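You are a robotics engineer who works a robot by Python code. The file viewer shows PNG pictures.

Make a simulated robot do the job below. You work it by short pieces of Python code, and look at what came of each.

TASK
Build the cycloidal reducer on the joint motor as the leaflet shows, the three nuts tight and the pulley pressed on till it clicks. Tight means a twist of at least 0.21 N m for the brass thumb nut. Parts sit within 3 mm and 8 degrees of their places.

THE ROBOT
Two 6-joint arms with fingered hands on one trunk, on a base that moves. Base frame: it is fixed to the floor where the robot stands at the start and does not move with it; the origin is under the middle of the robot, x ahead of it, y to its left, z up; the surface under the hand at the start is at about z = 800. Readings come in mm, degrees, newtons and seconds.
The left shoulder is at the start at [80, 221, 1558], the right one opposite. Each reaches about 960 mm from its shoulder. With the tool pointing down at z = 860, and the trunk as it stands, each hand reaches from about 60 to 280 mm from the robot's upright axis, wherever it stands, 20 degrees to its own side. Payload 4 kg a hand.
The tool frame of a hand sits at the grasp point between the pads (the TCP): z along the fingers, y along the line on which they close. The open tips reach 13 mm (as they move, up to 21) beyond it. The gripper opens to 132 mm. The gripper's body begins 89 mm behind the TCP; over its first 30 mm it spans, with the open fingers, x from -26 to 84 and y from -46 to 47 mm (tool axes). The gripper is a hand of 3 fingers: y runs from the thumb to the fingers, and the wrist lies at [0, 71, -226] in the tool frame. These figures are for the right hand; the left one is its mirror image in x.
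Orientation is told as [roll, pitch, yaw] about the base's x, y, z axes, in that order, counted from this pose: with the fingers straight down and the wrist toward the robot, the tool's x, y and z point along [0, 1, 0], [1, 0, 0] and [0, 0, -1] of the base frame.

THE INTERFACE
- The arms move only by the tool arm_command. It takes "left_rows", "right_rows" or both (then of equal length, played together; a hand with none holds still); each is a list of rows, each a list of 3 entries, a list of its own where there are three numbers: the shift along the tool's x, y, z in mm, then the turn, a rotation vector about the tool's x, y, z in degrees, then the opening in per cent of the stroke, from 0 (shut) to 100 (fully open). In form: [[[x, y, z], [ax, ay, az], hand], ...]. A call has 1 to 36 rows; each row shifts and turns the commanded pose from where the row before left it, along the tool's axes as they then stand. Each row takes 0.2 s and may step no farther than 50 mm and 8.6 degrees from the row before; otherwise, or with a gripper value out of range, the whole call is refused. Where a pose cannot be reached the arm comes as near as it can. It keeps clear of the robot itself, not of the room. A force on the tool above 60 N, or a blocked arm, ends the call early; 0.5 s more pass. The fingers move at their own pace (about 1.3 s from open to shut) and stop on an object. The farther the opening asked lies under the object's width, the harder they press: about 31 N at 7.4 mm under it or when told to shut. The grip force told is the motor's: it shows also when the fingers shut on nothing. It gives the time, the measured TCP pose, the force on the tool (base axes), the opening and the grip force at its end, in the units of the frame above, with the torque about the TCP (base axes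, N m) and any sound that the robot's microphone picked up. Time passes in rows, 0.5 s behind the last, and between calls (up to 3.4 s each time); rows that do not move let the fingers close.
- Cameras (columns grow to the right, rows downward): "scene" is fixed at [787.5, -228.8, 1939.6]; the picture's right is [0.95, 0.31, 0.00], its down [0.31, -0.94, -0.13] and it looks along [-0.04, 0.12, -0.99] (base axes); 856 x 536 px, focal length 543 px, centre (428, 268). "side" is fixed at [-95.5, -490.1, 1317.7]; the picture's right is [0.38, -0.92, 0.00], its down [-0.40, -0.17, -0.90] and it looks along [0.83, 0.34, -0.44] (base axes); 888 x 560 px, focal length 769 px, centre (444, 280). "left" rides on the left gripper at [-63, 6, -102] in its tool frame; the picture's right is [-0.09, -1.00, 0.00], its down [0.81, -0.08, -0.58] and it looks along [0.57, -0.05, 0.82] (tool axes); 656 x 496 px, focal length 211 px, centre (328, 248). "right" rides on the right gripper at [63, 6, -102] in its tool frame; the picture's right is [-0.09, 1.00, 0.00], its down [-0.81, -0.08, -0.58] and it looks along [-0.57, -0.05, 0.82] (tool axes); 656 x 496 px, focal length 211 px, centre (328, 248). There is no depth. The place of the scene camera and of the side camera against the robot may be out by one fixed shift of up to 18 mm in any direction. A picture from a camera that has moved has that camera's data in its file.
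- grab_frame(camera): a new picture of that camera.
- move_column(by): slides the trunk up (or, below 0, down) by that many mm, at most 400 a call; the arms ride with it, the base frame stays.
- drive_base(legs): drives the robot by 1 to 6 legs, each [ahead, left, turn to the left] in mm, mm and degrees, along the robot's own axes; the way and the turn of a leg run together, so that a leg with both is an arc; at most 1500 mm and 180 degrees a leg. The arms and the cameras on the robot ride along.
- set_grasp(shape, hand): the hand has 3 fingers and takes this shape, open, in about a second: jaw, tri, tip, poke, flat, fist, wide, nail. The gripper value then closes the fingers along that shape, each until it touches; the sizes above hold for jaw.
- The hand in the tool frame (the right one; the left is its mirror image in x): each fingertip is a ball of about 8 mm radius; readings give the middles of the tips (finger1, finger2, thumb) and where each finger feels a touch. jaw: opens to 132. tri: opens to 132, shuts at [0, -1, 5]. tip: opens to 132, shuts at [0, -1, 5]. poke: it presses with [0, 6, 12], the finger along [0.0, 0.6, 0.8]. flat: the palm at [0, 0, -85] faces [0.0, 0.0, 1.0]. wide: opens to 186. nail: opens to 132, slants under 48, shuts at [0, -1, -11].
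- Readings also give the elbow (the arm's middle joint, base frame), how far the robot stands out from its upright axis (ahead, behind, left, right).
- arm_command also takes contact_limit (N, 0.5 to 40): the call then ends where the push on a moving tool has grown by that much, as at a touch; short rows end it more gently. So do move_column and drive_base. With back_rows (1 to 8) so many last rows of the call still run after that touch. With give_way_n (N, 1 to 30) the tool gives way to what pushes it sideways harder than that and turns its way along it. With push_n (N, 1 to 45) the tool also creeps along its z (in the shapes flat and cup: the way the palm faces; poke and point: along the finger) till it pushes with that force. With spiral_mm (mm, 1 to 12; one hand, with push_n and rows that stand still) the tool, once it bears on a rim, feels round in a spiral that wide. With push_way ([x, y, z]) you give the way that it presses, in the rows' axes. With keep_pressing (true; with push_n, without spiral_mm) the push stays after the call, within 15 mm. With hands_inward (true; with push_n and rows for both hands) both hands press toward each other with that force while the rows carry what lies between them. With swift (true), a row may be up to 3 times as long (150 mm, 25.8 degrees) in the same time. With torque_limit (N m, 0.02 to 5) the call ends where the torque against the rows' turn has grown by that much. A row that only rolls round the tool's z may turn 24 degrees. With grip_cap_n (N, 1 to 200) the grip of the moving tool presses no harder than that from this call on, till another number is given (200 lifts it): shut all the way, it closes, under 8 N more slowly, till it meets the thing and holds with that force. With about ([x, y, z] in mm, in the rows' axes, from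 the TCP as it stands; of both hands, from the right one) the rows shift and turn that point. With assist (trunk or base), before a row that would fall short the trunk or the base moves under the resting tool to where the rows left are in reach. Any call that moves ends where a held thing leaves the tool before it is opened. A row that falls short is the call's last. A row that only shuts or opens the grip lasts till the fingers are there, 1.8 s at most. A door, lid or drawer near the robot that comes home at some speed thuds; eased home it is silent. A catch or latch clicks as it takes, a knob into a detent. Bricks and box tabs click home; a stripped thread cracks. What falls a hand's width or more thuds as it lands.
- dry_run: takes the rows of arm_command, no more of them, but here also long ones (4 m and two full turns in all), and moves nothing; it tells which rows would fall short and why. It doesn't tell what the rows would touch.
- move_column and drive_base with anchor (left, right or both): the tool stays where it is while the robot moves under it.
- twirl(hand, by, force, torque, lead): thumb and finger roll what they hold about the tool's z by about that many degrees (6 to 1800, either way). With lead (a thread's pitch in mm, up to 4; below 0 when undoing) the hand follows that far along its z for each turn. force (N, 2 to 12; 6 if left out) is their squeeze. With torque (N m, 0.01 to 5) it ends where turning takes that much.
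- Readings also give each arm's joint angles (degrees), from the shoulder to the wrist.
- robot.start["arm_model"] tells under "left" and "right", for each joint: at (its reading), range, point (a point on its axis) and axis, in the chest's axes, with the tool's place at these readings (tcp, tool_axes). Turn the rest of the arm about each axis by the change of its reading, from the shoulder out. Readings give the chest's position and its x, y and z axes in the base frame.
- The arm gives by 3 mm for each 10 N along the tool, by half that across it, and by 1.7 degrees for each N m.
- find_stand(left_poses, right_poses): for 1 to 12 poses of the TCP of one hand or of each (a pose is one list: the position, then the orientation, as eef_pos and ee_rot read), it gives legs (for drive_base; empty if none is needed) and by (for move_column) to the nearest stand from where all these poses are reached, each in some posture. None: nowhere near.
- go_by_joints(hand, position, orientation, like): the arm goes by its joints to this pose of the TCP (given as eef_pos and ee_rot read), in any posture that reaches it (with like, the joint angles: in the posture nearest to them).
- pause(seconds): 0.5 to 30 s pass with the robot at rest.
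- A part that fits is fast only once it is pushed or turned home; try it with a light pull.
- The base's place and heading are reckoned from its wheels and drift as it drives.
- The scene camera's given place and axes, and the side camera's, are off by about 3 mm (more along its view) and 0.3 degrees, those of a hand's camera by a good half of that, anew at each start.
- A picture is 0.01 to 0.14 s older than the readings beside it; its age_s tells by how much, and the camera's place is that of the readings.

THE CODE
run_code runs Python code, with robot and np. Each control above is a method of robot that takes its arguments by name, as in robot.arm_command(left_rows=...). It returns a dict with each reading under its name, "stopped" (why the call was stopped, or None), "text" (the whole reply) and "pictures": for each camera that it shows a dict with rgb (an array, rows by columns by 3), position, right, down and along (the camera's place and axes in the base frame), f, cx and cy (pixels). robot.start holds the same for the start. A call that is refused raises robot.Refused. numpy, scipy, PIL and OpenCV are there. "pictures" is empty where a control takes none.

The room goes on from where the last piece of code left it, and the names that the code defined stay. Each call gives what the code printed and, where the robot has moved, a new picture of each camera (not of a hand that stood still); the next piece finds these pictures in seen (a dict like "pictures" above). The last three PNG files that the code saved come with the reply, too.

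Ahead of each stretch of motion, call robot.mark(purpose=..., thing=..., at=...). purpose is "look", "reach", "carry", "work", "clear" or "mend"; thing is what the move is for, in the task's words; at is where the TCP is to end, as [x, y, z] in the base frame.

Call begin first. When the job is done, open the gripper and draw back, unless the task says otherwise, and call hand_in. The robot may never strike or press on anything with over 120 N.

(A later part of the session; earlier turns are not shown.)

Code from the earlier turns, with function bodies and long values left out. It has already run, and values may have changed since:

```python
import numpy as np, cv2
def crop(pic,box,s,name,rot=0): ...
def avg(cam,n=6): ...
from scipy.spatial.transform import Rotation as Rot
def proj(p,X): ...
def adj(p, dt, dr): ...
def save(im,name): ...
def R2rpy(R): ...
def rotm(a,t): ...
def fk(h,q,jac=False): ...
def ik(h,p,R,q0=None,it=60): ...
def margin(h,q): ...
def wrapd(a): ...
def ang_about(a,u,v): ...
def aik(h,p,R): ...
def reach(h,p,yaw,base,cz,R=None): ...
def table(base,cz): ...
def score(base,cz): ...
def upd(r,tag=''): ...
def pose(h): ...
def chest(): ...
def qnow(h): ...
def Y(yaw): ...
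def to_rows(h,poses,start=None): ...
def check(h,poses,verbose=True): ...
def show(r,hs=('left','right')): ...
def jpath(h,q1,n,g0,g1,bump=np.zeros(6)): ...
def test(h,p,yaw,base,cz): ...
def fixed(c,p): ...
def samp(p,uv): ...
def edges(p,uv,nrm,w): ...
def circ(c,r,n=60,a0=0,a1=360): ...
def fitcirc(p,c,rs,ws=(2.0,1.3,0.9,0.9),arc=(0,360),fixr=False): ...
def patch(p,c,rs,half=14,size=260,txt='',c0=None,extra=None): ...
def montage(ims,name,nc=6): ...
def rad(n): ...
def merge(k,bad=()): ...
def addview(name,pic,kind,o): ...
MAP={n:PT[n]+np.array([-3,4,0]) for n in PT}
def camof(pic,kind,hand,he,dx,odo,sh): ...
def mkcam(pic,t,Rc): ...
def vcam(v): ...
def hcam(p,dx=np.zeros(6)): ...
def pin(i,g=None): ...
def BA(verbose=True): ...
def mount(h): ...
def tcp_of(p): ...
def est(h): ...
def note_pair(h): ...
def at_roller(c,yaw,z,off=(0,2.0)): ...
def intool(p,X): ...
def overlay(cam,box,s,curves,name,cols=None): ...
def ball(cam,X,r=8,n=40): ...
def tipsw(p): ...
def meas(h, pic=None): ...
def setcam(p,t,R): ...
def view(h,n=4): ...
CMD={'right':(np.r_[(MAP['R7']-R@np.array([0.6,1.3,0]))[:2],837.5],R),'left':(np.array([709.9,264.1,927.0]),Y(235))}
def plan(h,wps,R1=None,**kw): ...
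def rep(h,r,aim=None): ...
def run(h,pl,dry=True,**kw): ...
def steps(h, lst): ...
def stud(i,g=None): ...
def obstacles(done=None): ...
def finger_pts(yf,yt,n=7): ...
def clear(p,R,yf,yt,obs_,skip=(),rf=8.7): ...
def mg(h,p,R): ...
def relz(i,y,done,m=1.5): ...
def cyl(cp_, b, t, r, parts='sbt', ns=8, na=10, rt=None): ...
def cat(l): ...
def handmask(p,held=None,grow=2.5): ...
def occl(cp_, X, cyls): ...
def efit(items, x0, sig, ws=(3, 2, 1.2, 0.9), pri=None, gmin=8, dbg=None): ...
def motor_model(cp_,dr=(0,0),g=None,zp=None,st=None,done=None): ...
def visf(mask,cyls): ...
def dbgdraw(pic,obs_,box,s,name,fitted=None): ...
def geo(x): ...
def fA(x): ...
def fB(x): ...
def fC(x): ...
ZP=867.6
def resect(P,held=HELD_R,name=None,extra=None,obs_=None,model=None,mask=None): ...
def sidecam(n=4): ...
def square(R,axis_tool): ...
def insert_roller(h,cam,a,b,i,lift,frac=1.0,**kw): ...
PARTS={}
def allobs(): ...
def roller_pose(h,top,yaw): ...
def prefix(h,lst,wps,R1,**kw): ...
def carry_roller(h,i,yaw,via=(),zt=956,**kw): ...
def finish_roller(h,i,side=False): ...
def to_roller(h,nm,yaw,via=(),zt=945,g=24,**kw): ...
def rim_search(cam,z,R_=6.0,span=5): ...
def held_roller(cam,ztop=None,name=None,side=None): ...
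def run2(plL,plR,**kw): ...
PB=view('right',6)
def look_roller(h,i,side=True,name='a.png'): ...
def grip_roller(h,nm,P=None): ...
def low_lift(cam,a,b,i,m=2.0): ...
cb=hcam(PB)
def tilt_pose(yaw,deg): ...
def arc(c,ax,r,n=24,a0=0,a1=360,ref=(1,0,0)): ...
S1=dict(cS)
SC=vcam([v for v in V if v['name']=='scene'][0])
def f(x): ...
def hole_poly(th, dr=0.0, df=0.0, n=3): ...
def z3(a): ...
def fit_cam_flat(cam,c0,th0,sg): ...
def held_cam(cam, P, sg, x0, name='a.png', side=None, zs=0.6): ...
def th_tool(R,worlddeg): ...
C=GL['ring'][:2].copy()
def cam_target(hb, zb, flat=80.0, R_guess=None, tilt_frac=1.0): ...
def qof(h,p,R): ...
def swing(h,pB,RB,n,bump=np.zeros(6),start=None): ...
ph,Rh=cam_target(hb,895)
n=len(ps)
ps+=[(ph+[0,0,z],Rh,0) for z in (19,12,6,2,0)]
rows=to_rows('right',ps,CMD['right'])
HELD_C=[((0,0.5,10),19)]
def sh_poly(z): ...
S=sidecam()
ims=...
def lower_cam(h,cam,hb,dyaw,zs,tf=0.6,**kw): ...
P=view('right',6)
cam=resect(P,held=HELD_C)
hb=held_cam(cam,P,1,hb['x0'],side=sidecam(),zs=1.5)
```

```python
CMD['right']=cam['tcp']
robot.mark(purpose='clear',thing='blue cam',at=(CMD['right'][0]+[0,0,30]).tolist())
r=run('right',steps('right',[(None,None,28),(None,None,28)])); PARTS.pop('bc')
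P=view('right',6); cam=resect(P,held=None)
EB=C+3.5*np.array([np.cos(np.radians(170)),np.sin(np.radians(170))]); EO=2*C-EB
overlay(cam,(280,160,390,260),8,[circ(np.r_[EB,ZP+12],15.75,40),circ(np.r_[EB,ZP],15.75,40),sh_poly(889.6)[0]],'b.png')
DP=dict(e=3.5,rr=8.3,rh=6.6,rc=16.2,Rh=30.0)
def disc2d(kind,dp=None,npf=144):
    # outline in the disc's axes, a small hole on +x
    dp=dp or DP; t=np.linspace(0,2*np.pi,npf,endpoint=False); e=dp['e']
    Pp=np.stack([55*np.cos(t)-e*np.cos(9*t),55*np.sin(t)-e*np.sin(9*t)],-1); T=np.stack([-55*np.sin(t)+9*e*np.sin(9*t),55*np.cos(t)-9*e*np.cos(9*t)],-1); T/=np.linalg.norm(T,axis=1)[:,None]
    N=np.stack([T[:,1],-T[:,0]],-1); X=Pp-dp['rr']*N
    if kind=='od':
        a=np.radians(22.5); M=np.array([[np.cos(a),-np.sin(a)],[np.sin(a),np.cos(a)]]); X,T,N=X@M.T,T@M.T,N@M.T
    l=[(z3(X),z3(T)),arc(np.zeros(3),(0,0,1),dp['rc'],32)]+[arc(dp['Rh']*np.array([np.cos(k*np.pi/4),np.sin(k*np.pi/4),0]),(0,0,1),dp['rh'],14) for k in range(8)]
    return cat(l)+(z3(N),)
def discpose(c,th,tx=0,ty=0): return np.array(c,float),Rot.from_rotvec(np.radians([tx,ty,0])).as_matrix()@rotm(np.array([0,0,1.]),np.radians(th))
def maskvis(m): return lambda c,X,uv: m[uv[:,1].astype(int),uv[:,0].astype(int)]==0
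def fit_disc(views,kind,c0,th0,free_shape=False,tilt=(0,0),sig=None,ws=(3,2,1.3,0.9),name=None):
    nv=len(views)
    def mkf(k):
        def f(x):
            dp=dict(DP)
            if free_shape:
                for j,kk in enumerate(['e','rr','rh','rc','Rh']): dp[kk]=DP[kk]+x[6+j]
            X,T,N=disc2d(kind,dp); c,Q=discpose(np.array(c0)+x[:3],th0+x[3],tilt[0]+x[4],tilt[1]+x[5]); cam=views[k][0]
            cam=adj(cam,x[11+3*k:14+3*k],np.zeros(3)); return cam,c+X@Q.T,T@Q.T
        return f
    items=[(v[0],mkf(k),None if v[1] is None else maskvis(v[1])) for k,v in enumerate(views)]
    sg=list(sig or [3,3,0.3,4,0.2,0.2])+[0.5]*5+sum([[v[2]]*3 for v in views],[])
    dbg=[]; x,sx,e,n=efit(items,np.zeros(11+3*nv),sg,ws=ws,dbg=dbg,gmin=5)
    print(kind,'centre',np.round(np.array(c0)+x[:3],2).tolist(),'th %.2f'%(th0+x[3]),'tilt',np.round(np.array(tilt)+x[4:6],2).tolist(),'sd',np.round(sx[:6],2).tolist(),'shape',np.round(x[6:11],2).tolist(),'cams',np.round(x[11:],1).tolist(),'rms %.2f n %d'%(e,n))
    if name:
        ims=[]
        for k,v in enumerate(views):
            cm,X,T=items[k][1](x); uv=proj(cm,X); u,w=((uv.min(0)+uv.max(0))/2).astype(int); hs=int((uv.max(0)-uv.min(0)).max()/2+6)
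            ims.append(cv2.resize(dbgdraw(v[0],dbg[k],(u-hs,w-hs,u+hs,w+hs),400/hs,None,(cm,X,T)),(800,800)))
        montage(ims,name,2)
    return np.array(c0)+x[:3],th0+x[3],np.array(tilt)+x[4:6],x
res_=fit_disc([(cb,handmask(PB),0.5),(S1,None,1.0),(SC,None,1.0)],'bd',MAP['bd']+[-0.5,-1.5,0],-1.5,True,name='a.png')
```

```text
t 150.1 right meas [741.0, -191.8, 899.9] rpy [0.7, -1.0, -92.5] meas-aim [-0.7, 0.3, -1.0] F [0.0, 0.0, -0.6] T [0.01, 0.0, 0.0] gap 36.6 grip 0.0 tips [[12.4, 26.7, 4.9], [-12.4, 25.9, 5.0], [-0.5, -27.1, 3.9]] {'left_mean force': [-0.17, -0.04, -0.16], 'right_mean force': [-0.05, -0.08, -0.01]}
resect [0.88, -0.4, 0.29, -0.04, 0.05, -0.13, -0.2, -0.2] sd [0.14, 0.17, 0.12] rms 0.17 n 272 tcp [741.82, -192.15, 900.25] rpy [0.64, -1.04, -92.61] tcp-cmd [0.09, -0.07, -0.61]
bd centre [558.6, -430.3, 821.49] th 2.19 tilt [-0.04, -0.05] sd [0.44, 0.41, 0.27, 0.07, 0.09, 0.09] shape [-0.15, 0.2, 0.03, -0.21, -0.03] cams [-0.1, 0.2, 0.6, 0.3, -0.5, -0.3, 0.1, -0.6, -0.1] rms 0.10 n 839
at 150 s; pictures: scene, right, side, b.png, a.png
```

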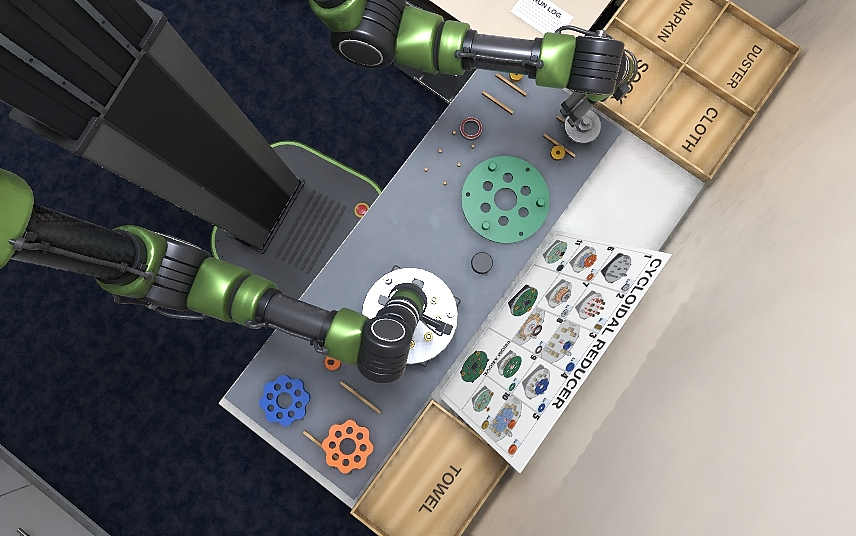

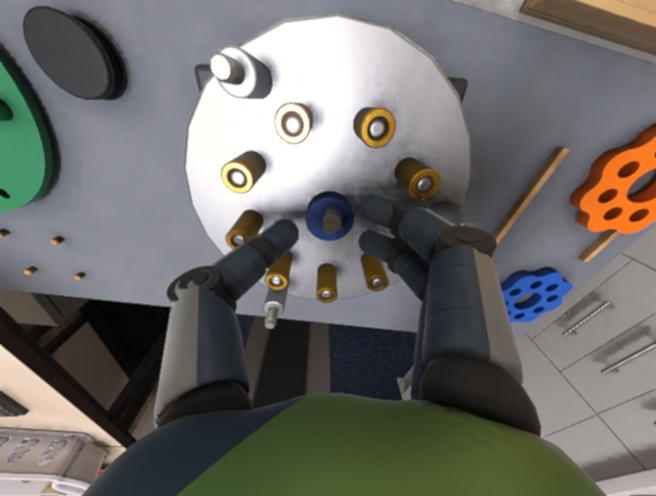

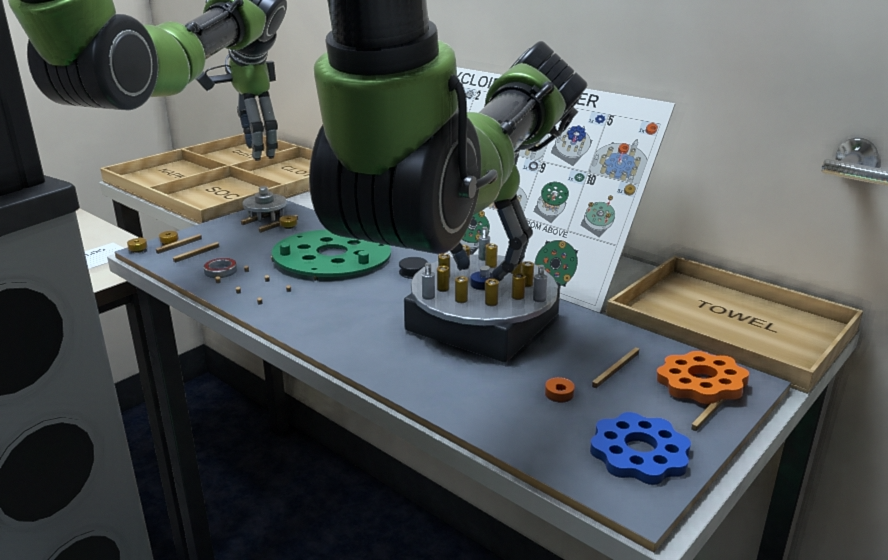

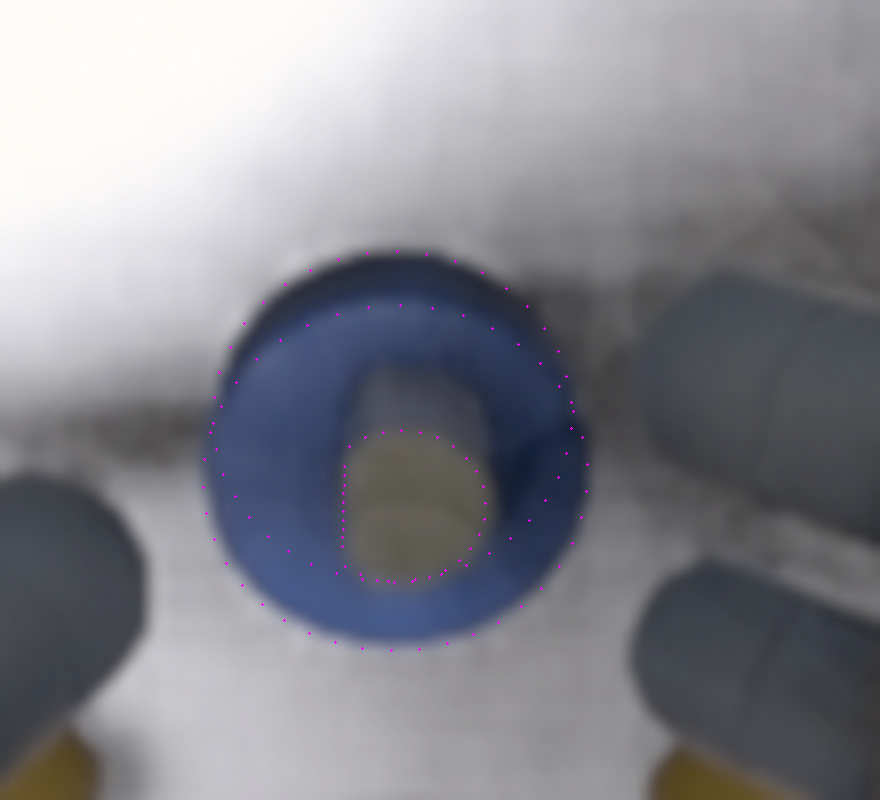

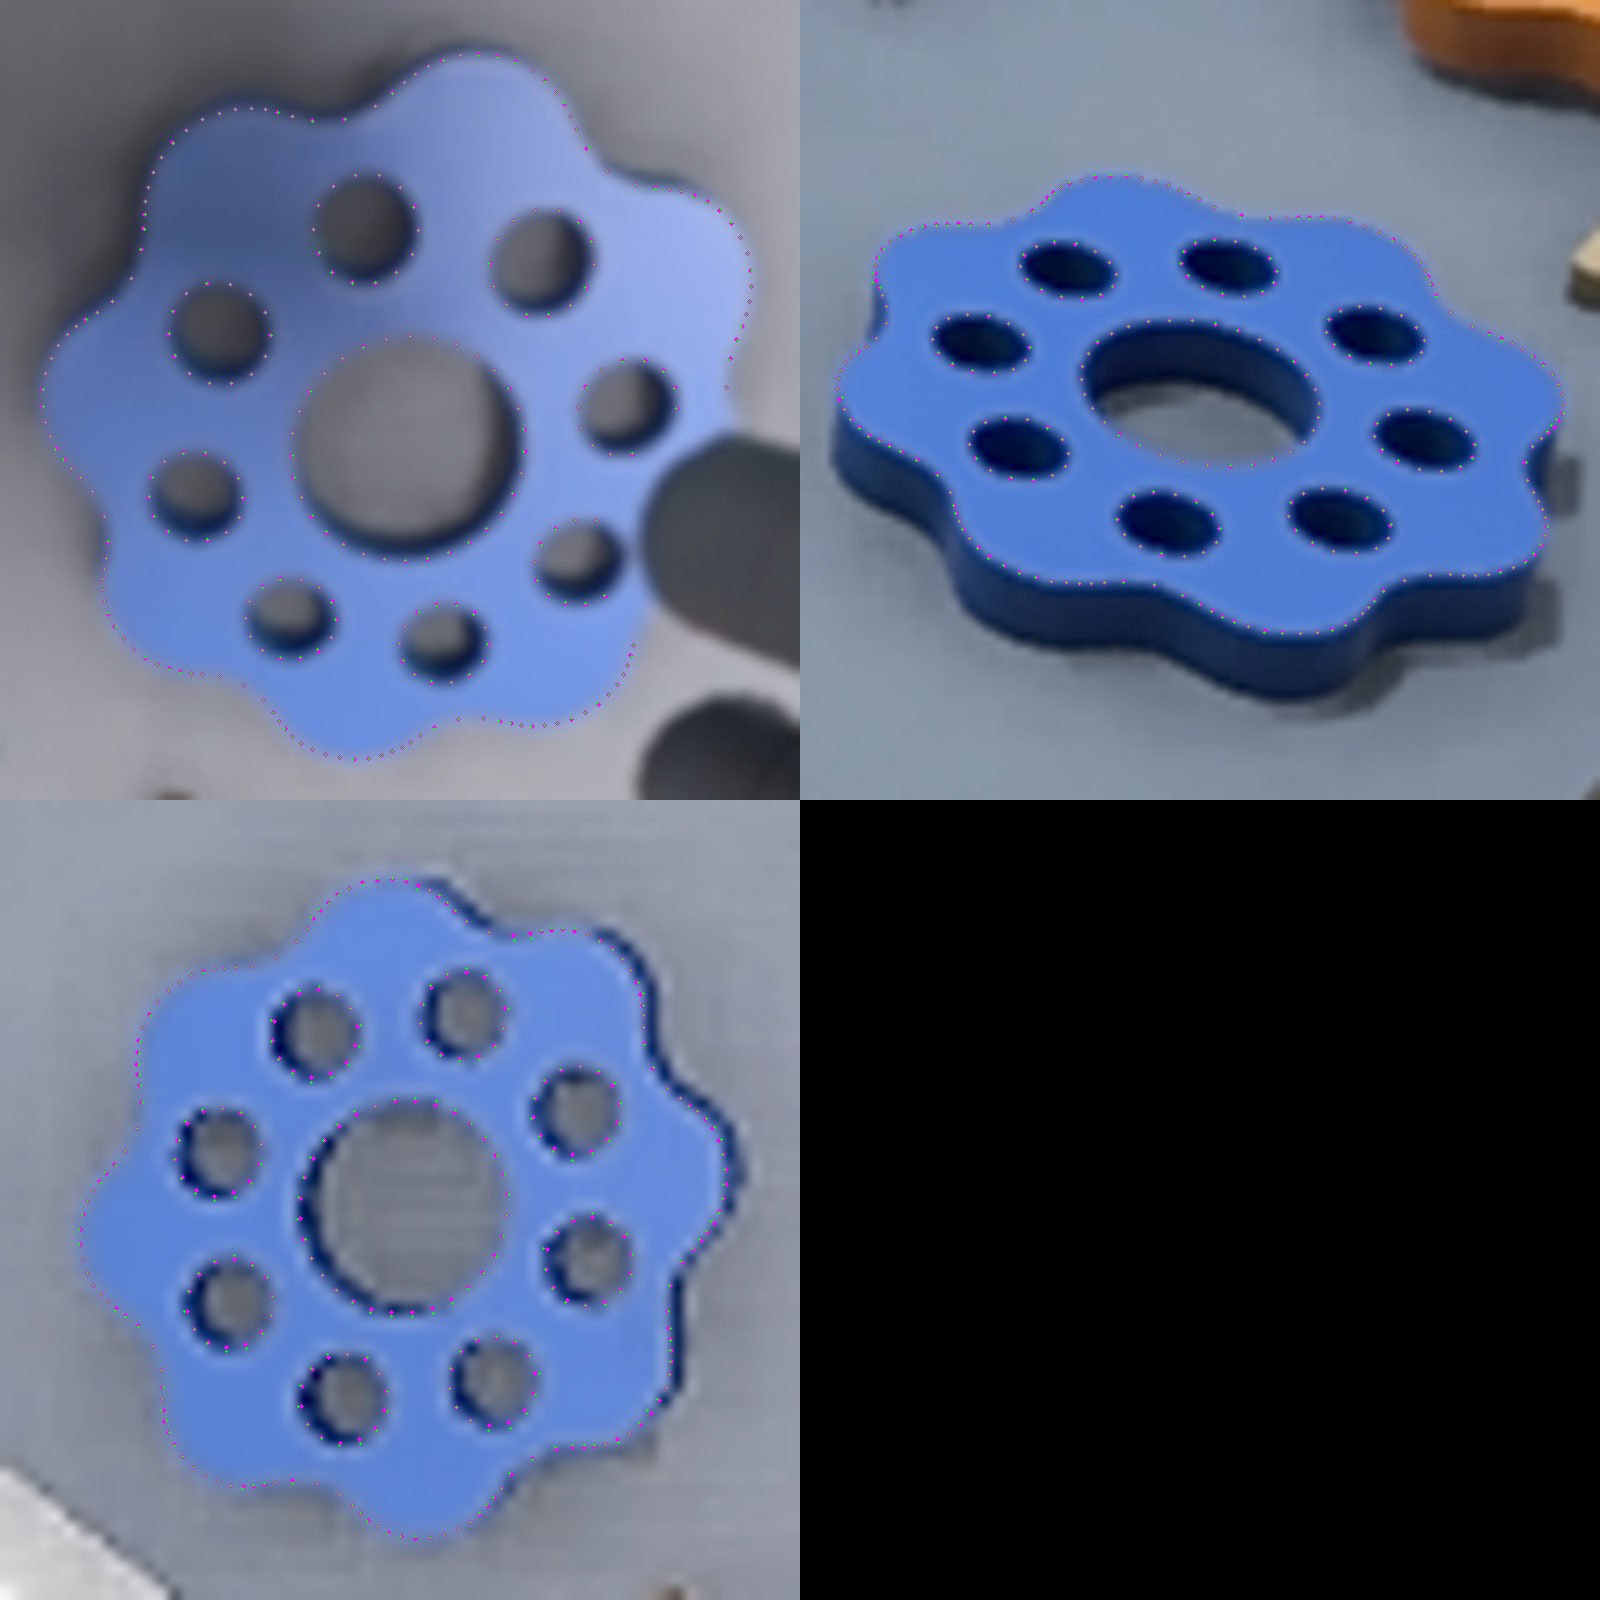

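```python
DP.update(e=3.38,rr=8.5,rh=6.62,rc=16.02)
EB=C+3.4*np.array([np.cos(np.radians(170)),np.sin(np.radians(170))]); EO=2*C-EB
BD=np.array([558.5,-430.8,821.6])
for y in (182.2,227.2): print(y,mg('right',BD,Y(y)),mg('right',BD+[0,0,110],Y(y)))
print([ (y,round(mg('right',np.r_[EB,912],Y(y))),round(mg('right',np.r_[EB,945],Y(y)))) for y in (192.5,215,237.5,260)])
Rr=tilt_pose(227.2,0.7); p=np.r_[BD[:2],827.0]-Rr@np.array([0,-2.4,0]); p0=CMD['right'][0]
CMD['right']=(cam['tcp'][0]+[0,0,0.4],CMD['right'][1])
robot.mark(purpose='reach',thing='blue disc',at=p.tolist())
r=run('right',plan('right',[np.r_[p0[:2],942],np.r_[p[:2],925],p],Rr,g=80,g_win=(0.25,0.75),fillet=[22,55]),contact_limit=None) if False else run('right',plan('right',[np.r_[p0[:2],945],np.r_[p[:2],935],p],Rr,g=80,g_win=(0.25,0.75),fillet=[22,55]))
P=view('right',6); cam=hcam(P)
c,th,tl,x=fit_disc([(cam,handmask(P),0.01)],'bd',BD,2.2,sig=[3,3,2,3,.2,.2],name='a.png',ws=(4,3,2,1.3,0.9)); print('in tool',intool(P,c))
crop(avg('side',3),(560,380,720,500),8,'b.png')
```

```text
182.2 46.01534616198424 26.22514558609339
227.2 23.774281611674184 9.731472556298783
[(192.5, -1, -2), (215, 28, 26), (237.5, 38, 34), (260, 24, 20)]
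t 153.7 right meas [555.5, -431.3, 826.3] rpy [-0.1, -0.9, -132.5] meas-aim [-1.4, 1.3, -0.7] F [-0.2, 0.3, -0.3] T [0.0, -0.03, 0.02] gap 107.8 grip 0.1 tips [[11.6, 60.6, 6.1], [-12.2, 60.5, 6.3], [0.2, -61.8, 5.1]] 
bd centre [558.37, -430.12, 820.43] th 2.24 tilt [0.07, -0.18] sd [0.03, 0.04, 0.08, 0.06, 0.1, 0.1] shape [0.0, 0.0, 0.0, 0.0, 0.0] cams [0.0, -0.0, 0.0] rms 0.09 n 288
in tool [ 1.3 -2.9  5.8]
at 154 s; pictures: scene, right, side, a.png, b.png
```

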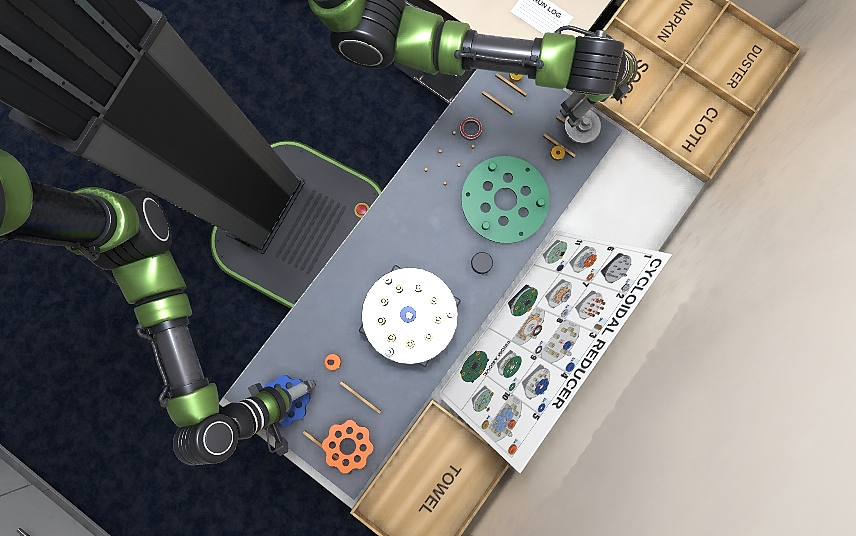

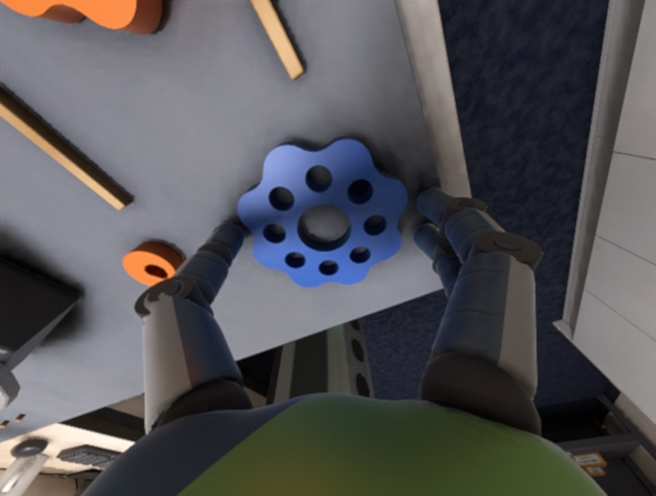

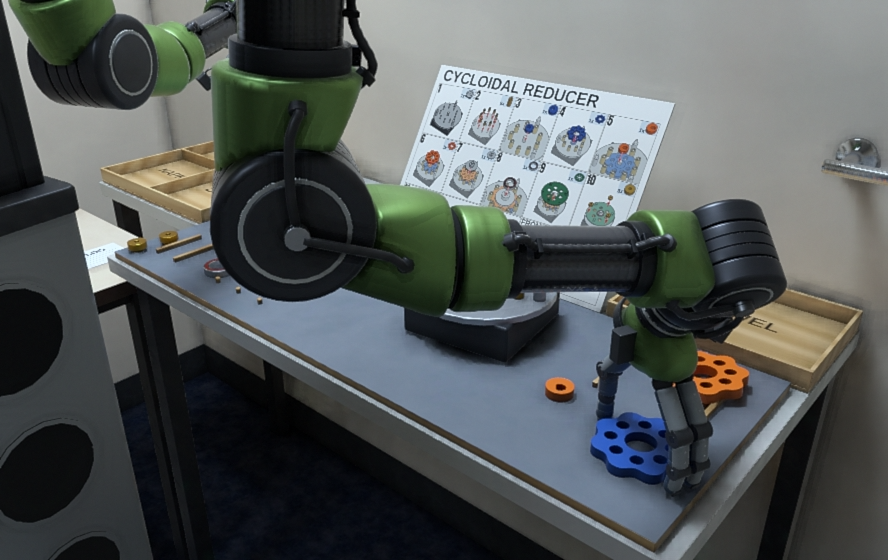

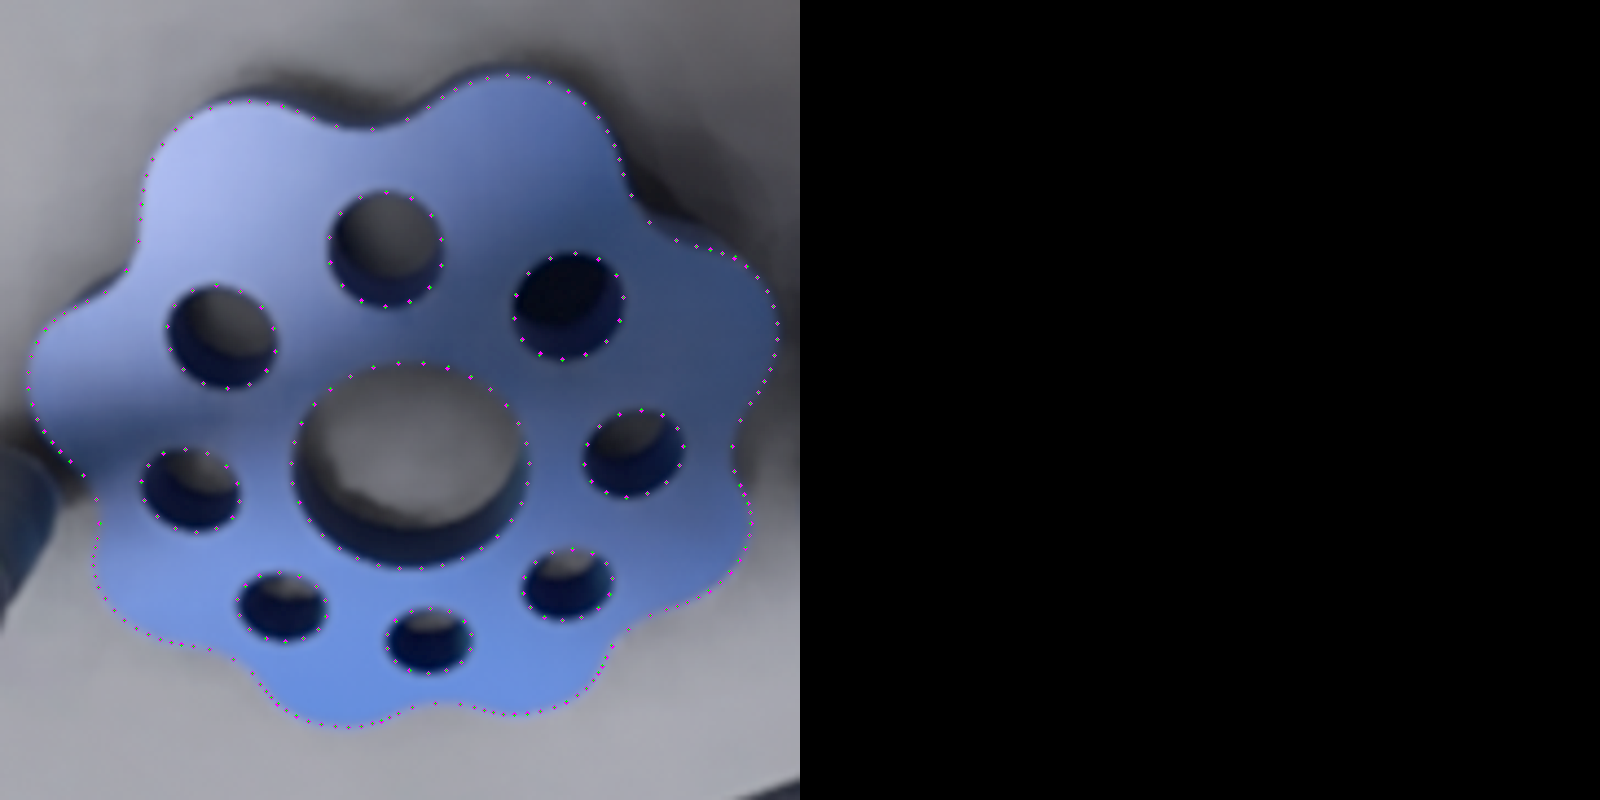

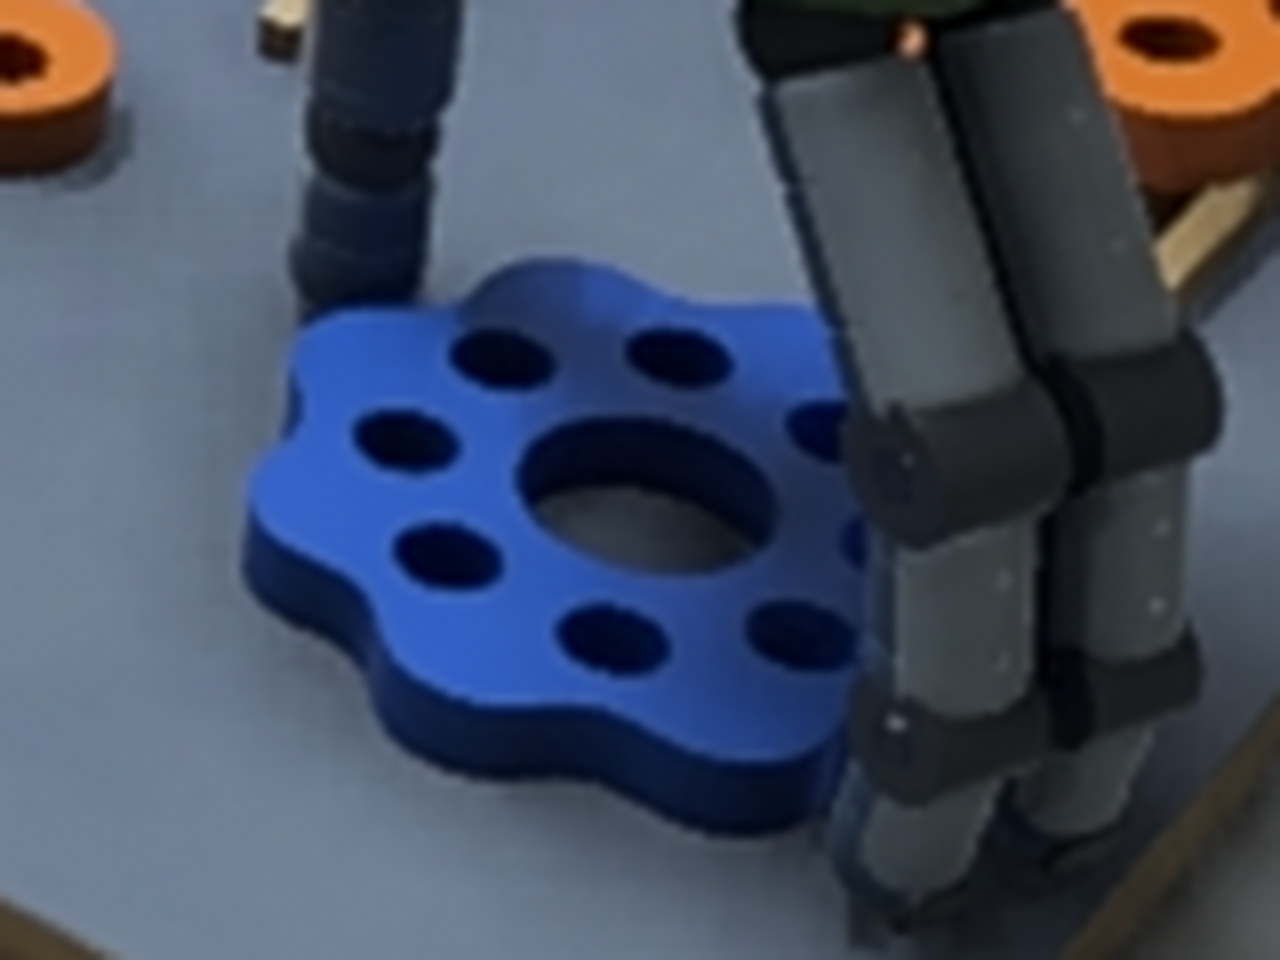

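```python
p,R=CMD['right']; d=R@np.array([1.3,-0.5,0]); d[2]=-0.8
r=run('right',steps('right',[(p+d,None,76),(None,None,50),(None,None,50)]),grip_cap_n=14)
def held_disc(cam,P,kind,hd,name='a.png',sig=(2,2,2,2,3,3)):
    t,R=cam['tcp']; cw=t+R@hd['c']; Qw=R@hd['Q']
    th=np.degrees(np.arctan2(Qw[1,0],Qw[0,0])); tl=np.degrees([-Qw[1,2],Qw[0,2]])
    c,th,tl,x=fit_disc([(cam,handmask(P,None,1.5),0.01)],kind,cw,th,tilt=tl,sig=list(sig),name=name); c,Q=discpose(c,th,*tl)
    out=dict(c=R.T@(c-t),Q=R.T@Q,cw=c,th=th,tl=tl); print('in tool',np.round(out['c'],2).tolist(),'tilt in tool',np.round(np.degrees(out['Q'][:2,2]),2).tolist()); return out
t,R=P['tcp']; hd=dict(c=np.array([0,-2.4,5.0]),Q=R.T@discpose(c,th)[1])
P=view('right',4); hd=held_disc(hcam(P),P,'bd',hd,name=None)
CMD['right']=(np.r_[BD[:2],821.6]-CMD['right'][1]@hd['c'],CMD['right'][1]); p0=CMD['right'][0]
robot.mark(purpose='carry',thing='blue disc',at=[float(EB[0]),float(EB[1]),914.0])
r=run('right',plan('right',[p0+[0,0,25]],acc=250))
P=view('right',4); hd=held_disc(hcam(P),P,'bd',hd)
```

```text
t 155.0 right meas [557.4, -431.3, 826.2] rpy [-0.0, -0.6, -132.4] meas-aim [-0.8, 1.7, -0.1] F [1.3, 2.0, 1.4] T [0.13, -0.07, 0.0] gap 85.5 grip 13.7 tips [[12.7, 50.8, 5.4], [-11.8, 49.3, 4.6], [-0.7, -52.5, 4.2]] {'left_mean force': [-0.33, 0.12, 0.31], 'right_mean force': [0.67, 1.46, 2.2], 'right_touch': [[12.2, 45.4, 5.2], [-11.7, 44.1, 4.4], [1.7, -47.9, 5.6]]}
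bd centre [558.84, -428.66, 821.45] th 2.04 tilt [-0.18, -0.44] sd [0.04, 0.04, 0.09, 0.06, 0.12, 0.12] shape [0.0, 0.0, 0.0, 0.0, 0.0] cams [0.0, -0.0, -0.0] rms 0.09 n 261
in tool [-0.73, -2.99, 4.67] tilt in tool [-0.45, 0.78]
t 156.2 right meas [558.0, -432.8, 849.5] rpy [-0.1, -0.9, -132.5] meas-aim [1.0, 0.6, -1.8] F [-0.7, -0.1, -0.1] T [0.0, -0.01, -0.01] gap 85.3 grip 13.6 tips [[12.7, 50.8, 5.4], [-11.8, 49.3, 4.6], [0.2, -50.9, 3.9]] {'right_touch': [[12.4, 45.5, 5.1], [-11.6, 45.0, 5.2], [1.7, -44.9, 3.6]]}
bd centre [559.1, -430.46, 844.68] th 1.94 tilt [-0.09, 0.01] sd [0.04, 0.05, 0.1, 0.07, 0.13, 0.13] shape [0.0, 0.0, 0.0, 0.0, 0.0] cams [0.0, 0.0, 0.0] rms 0.12 n 260
in tool [-0.82, -2.52, 4.76] tilt in tool [-0.14, 0.83]
at 156 s; pictures: scene, right, side, a.png
```

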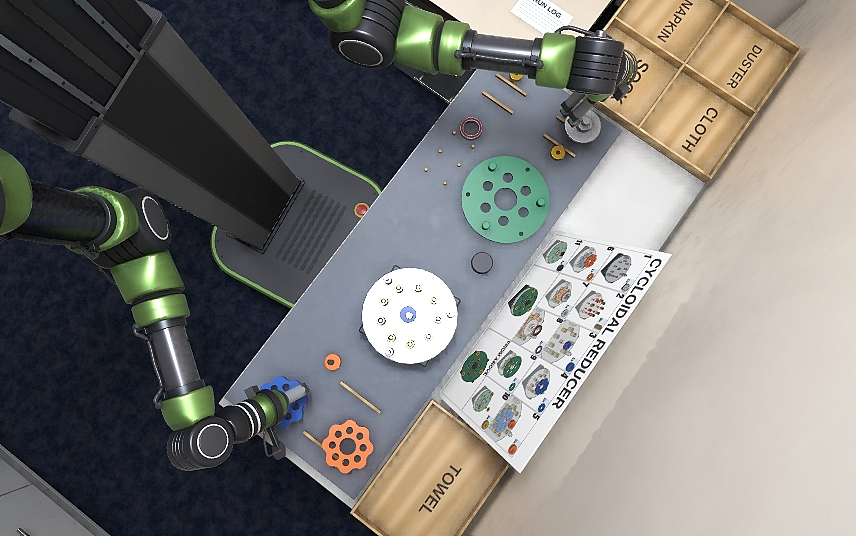

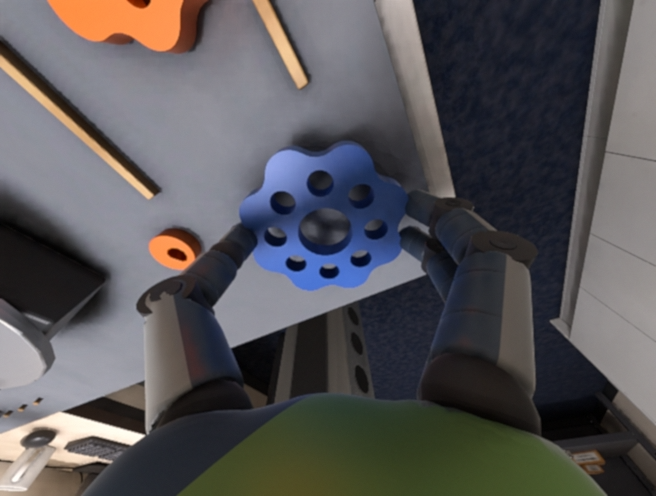

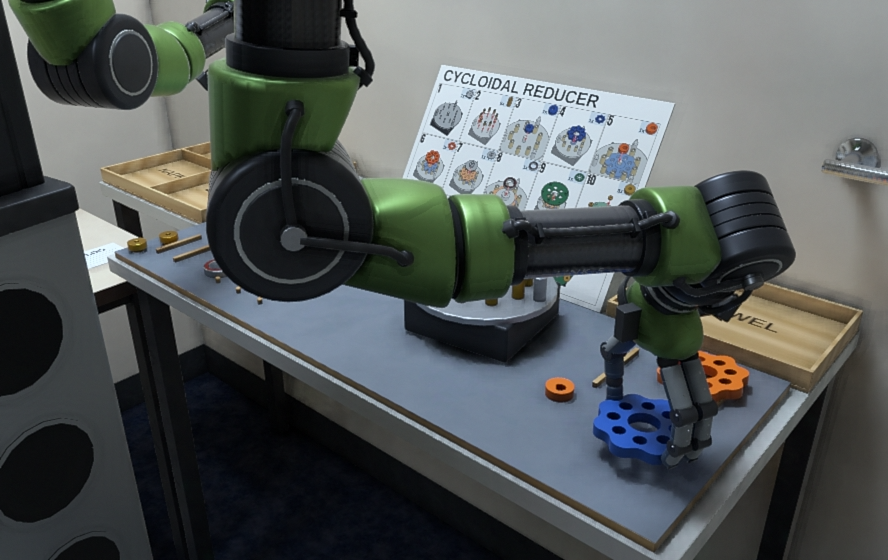

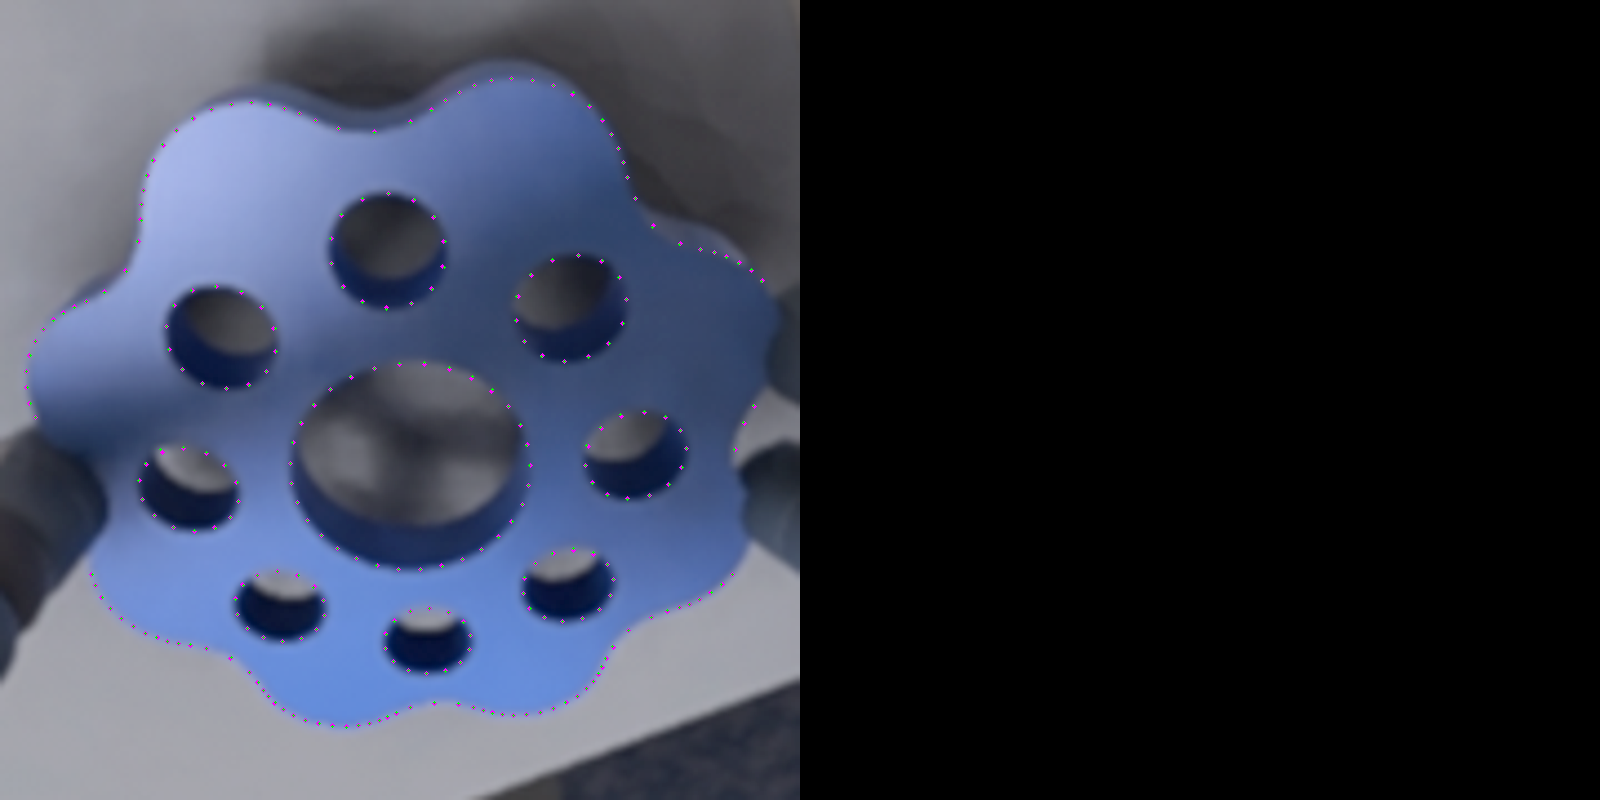

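```python
def disc_target(hd,E,ztop,th):
    R=discpose([0,0,0],th)[1]@hd['Q'].T; return np.r_[E,ztop]-R@hd['c'],R
cPre=resect(view('right',1),held=None) if False else None
p,R=disc_target(hd,EB,914.7,-10); print(p,R2rpy(R)); p0=CMD['right'][0]
r=run('right',plan('right',[np.r_[p0[:2],944],np.r_[p[:2],944],p],R,fillet=[45,18],vmax=170,acc=300))
P=view('right',6); PD=P
cam=hcam(P); hd=held_disc(cam,P,'bd',hd,name=None)
crop(P,(150,40,510,340),4.4,'a.png'); crop(avg('side',4),(410,220,570,340),9,'b.png')
```

```text
[ 739.5 -194.5  919.5] [  -0.1   -0.8 -144.5]
t 160.4 right meas [740.0, -194.4, 917.9] rpy [-0.2, -1.1, -144.1] meas-aim [0.4, 0.2, -1.6] F [-0.2, 0.4, -0.4] T [0.02, 0.03, -0.02] gap 84.9 grip 13.9 tips [[12.7, 50.8, 5.4], [-11.8, 49.3, 4.6], [0.2, -50.9, 3.9]] {'right_touch': [[12.0, 45.5, 4.8], [-11.5, 45.6, 4.9], [0.1, -45.1, 3.9]]}
bd centre [741.42, -192.32, 912.7] th -9.66 tilt [0.11, 0.7] sd [0.04, 0.06, 0.11, 0.08, 0.14, 0.14] shape [0.0, 0.0, 0.0, 0.0, 0.0] cams [0.0, 0.0, 0.0] rms 0.19 n 259
in tool [-0.79, -2.48, 5.18] tilt in tool [0.3, 0.63]
at 160 s; pictures: scene, right, side, a.png, b.png
```

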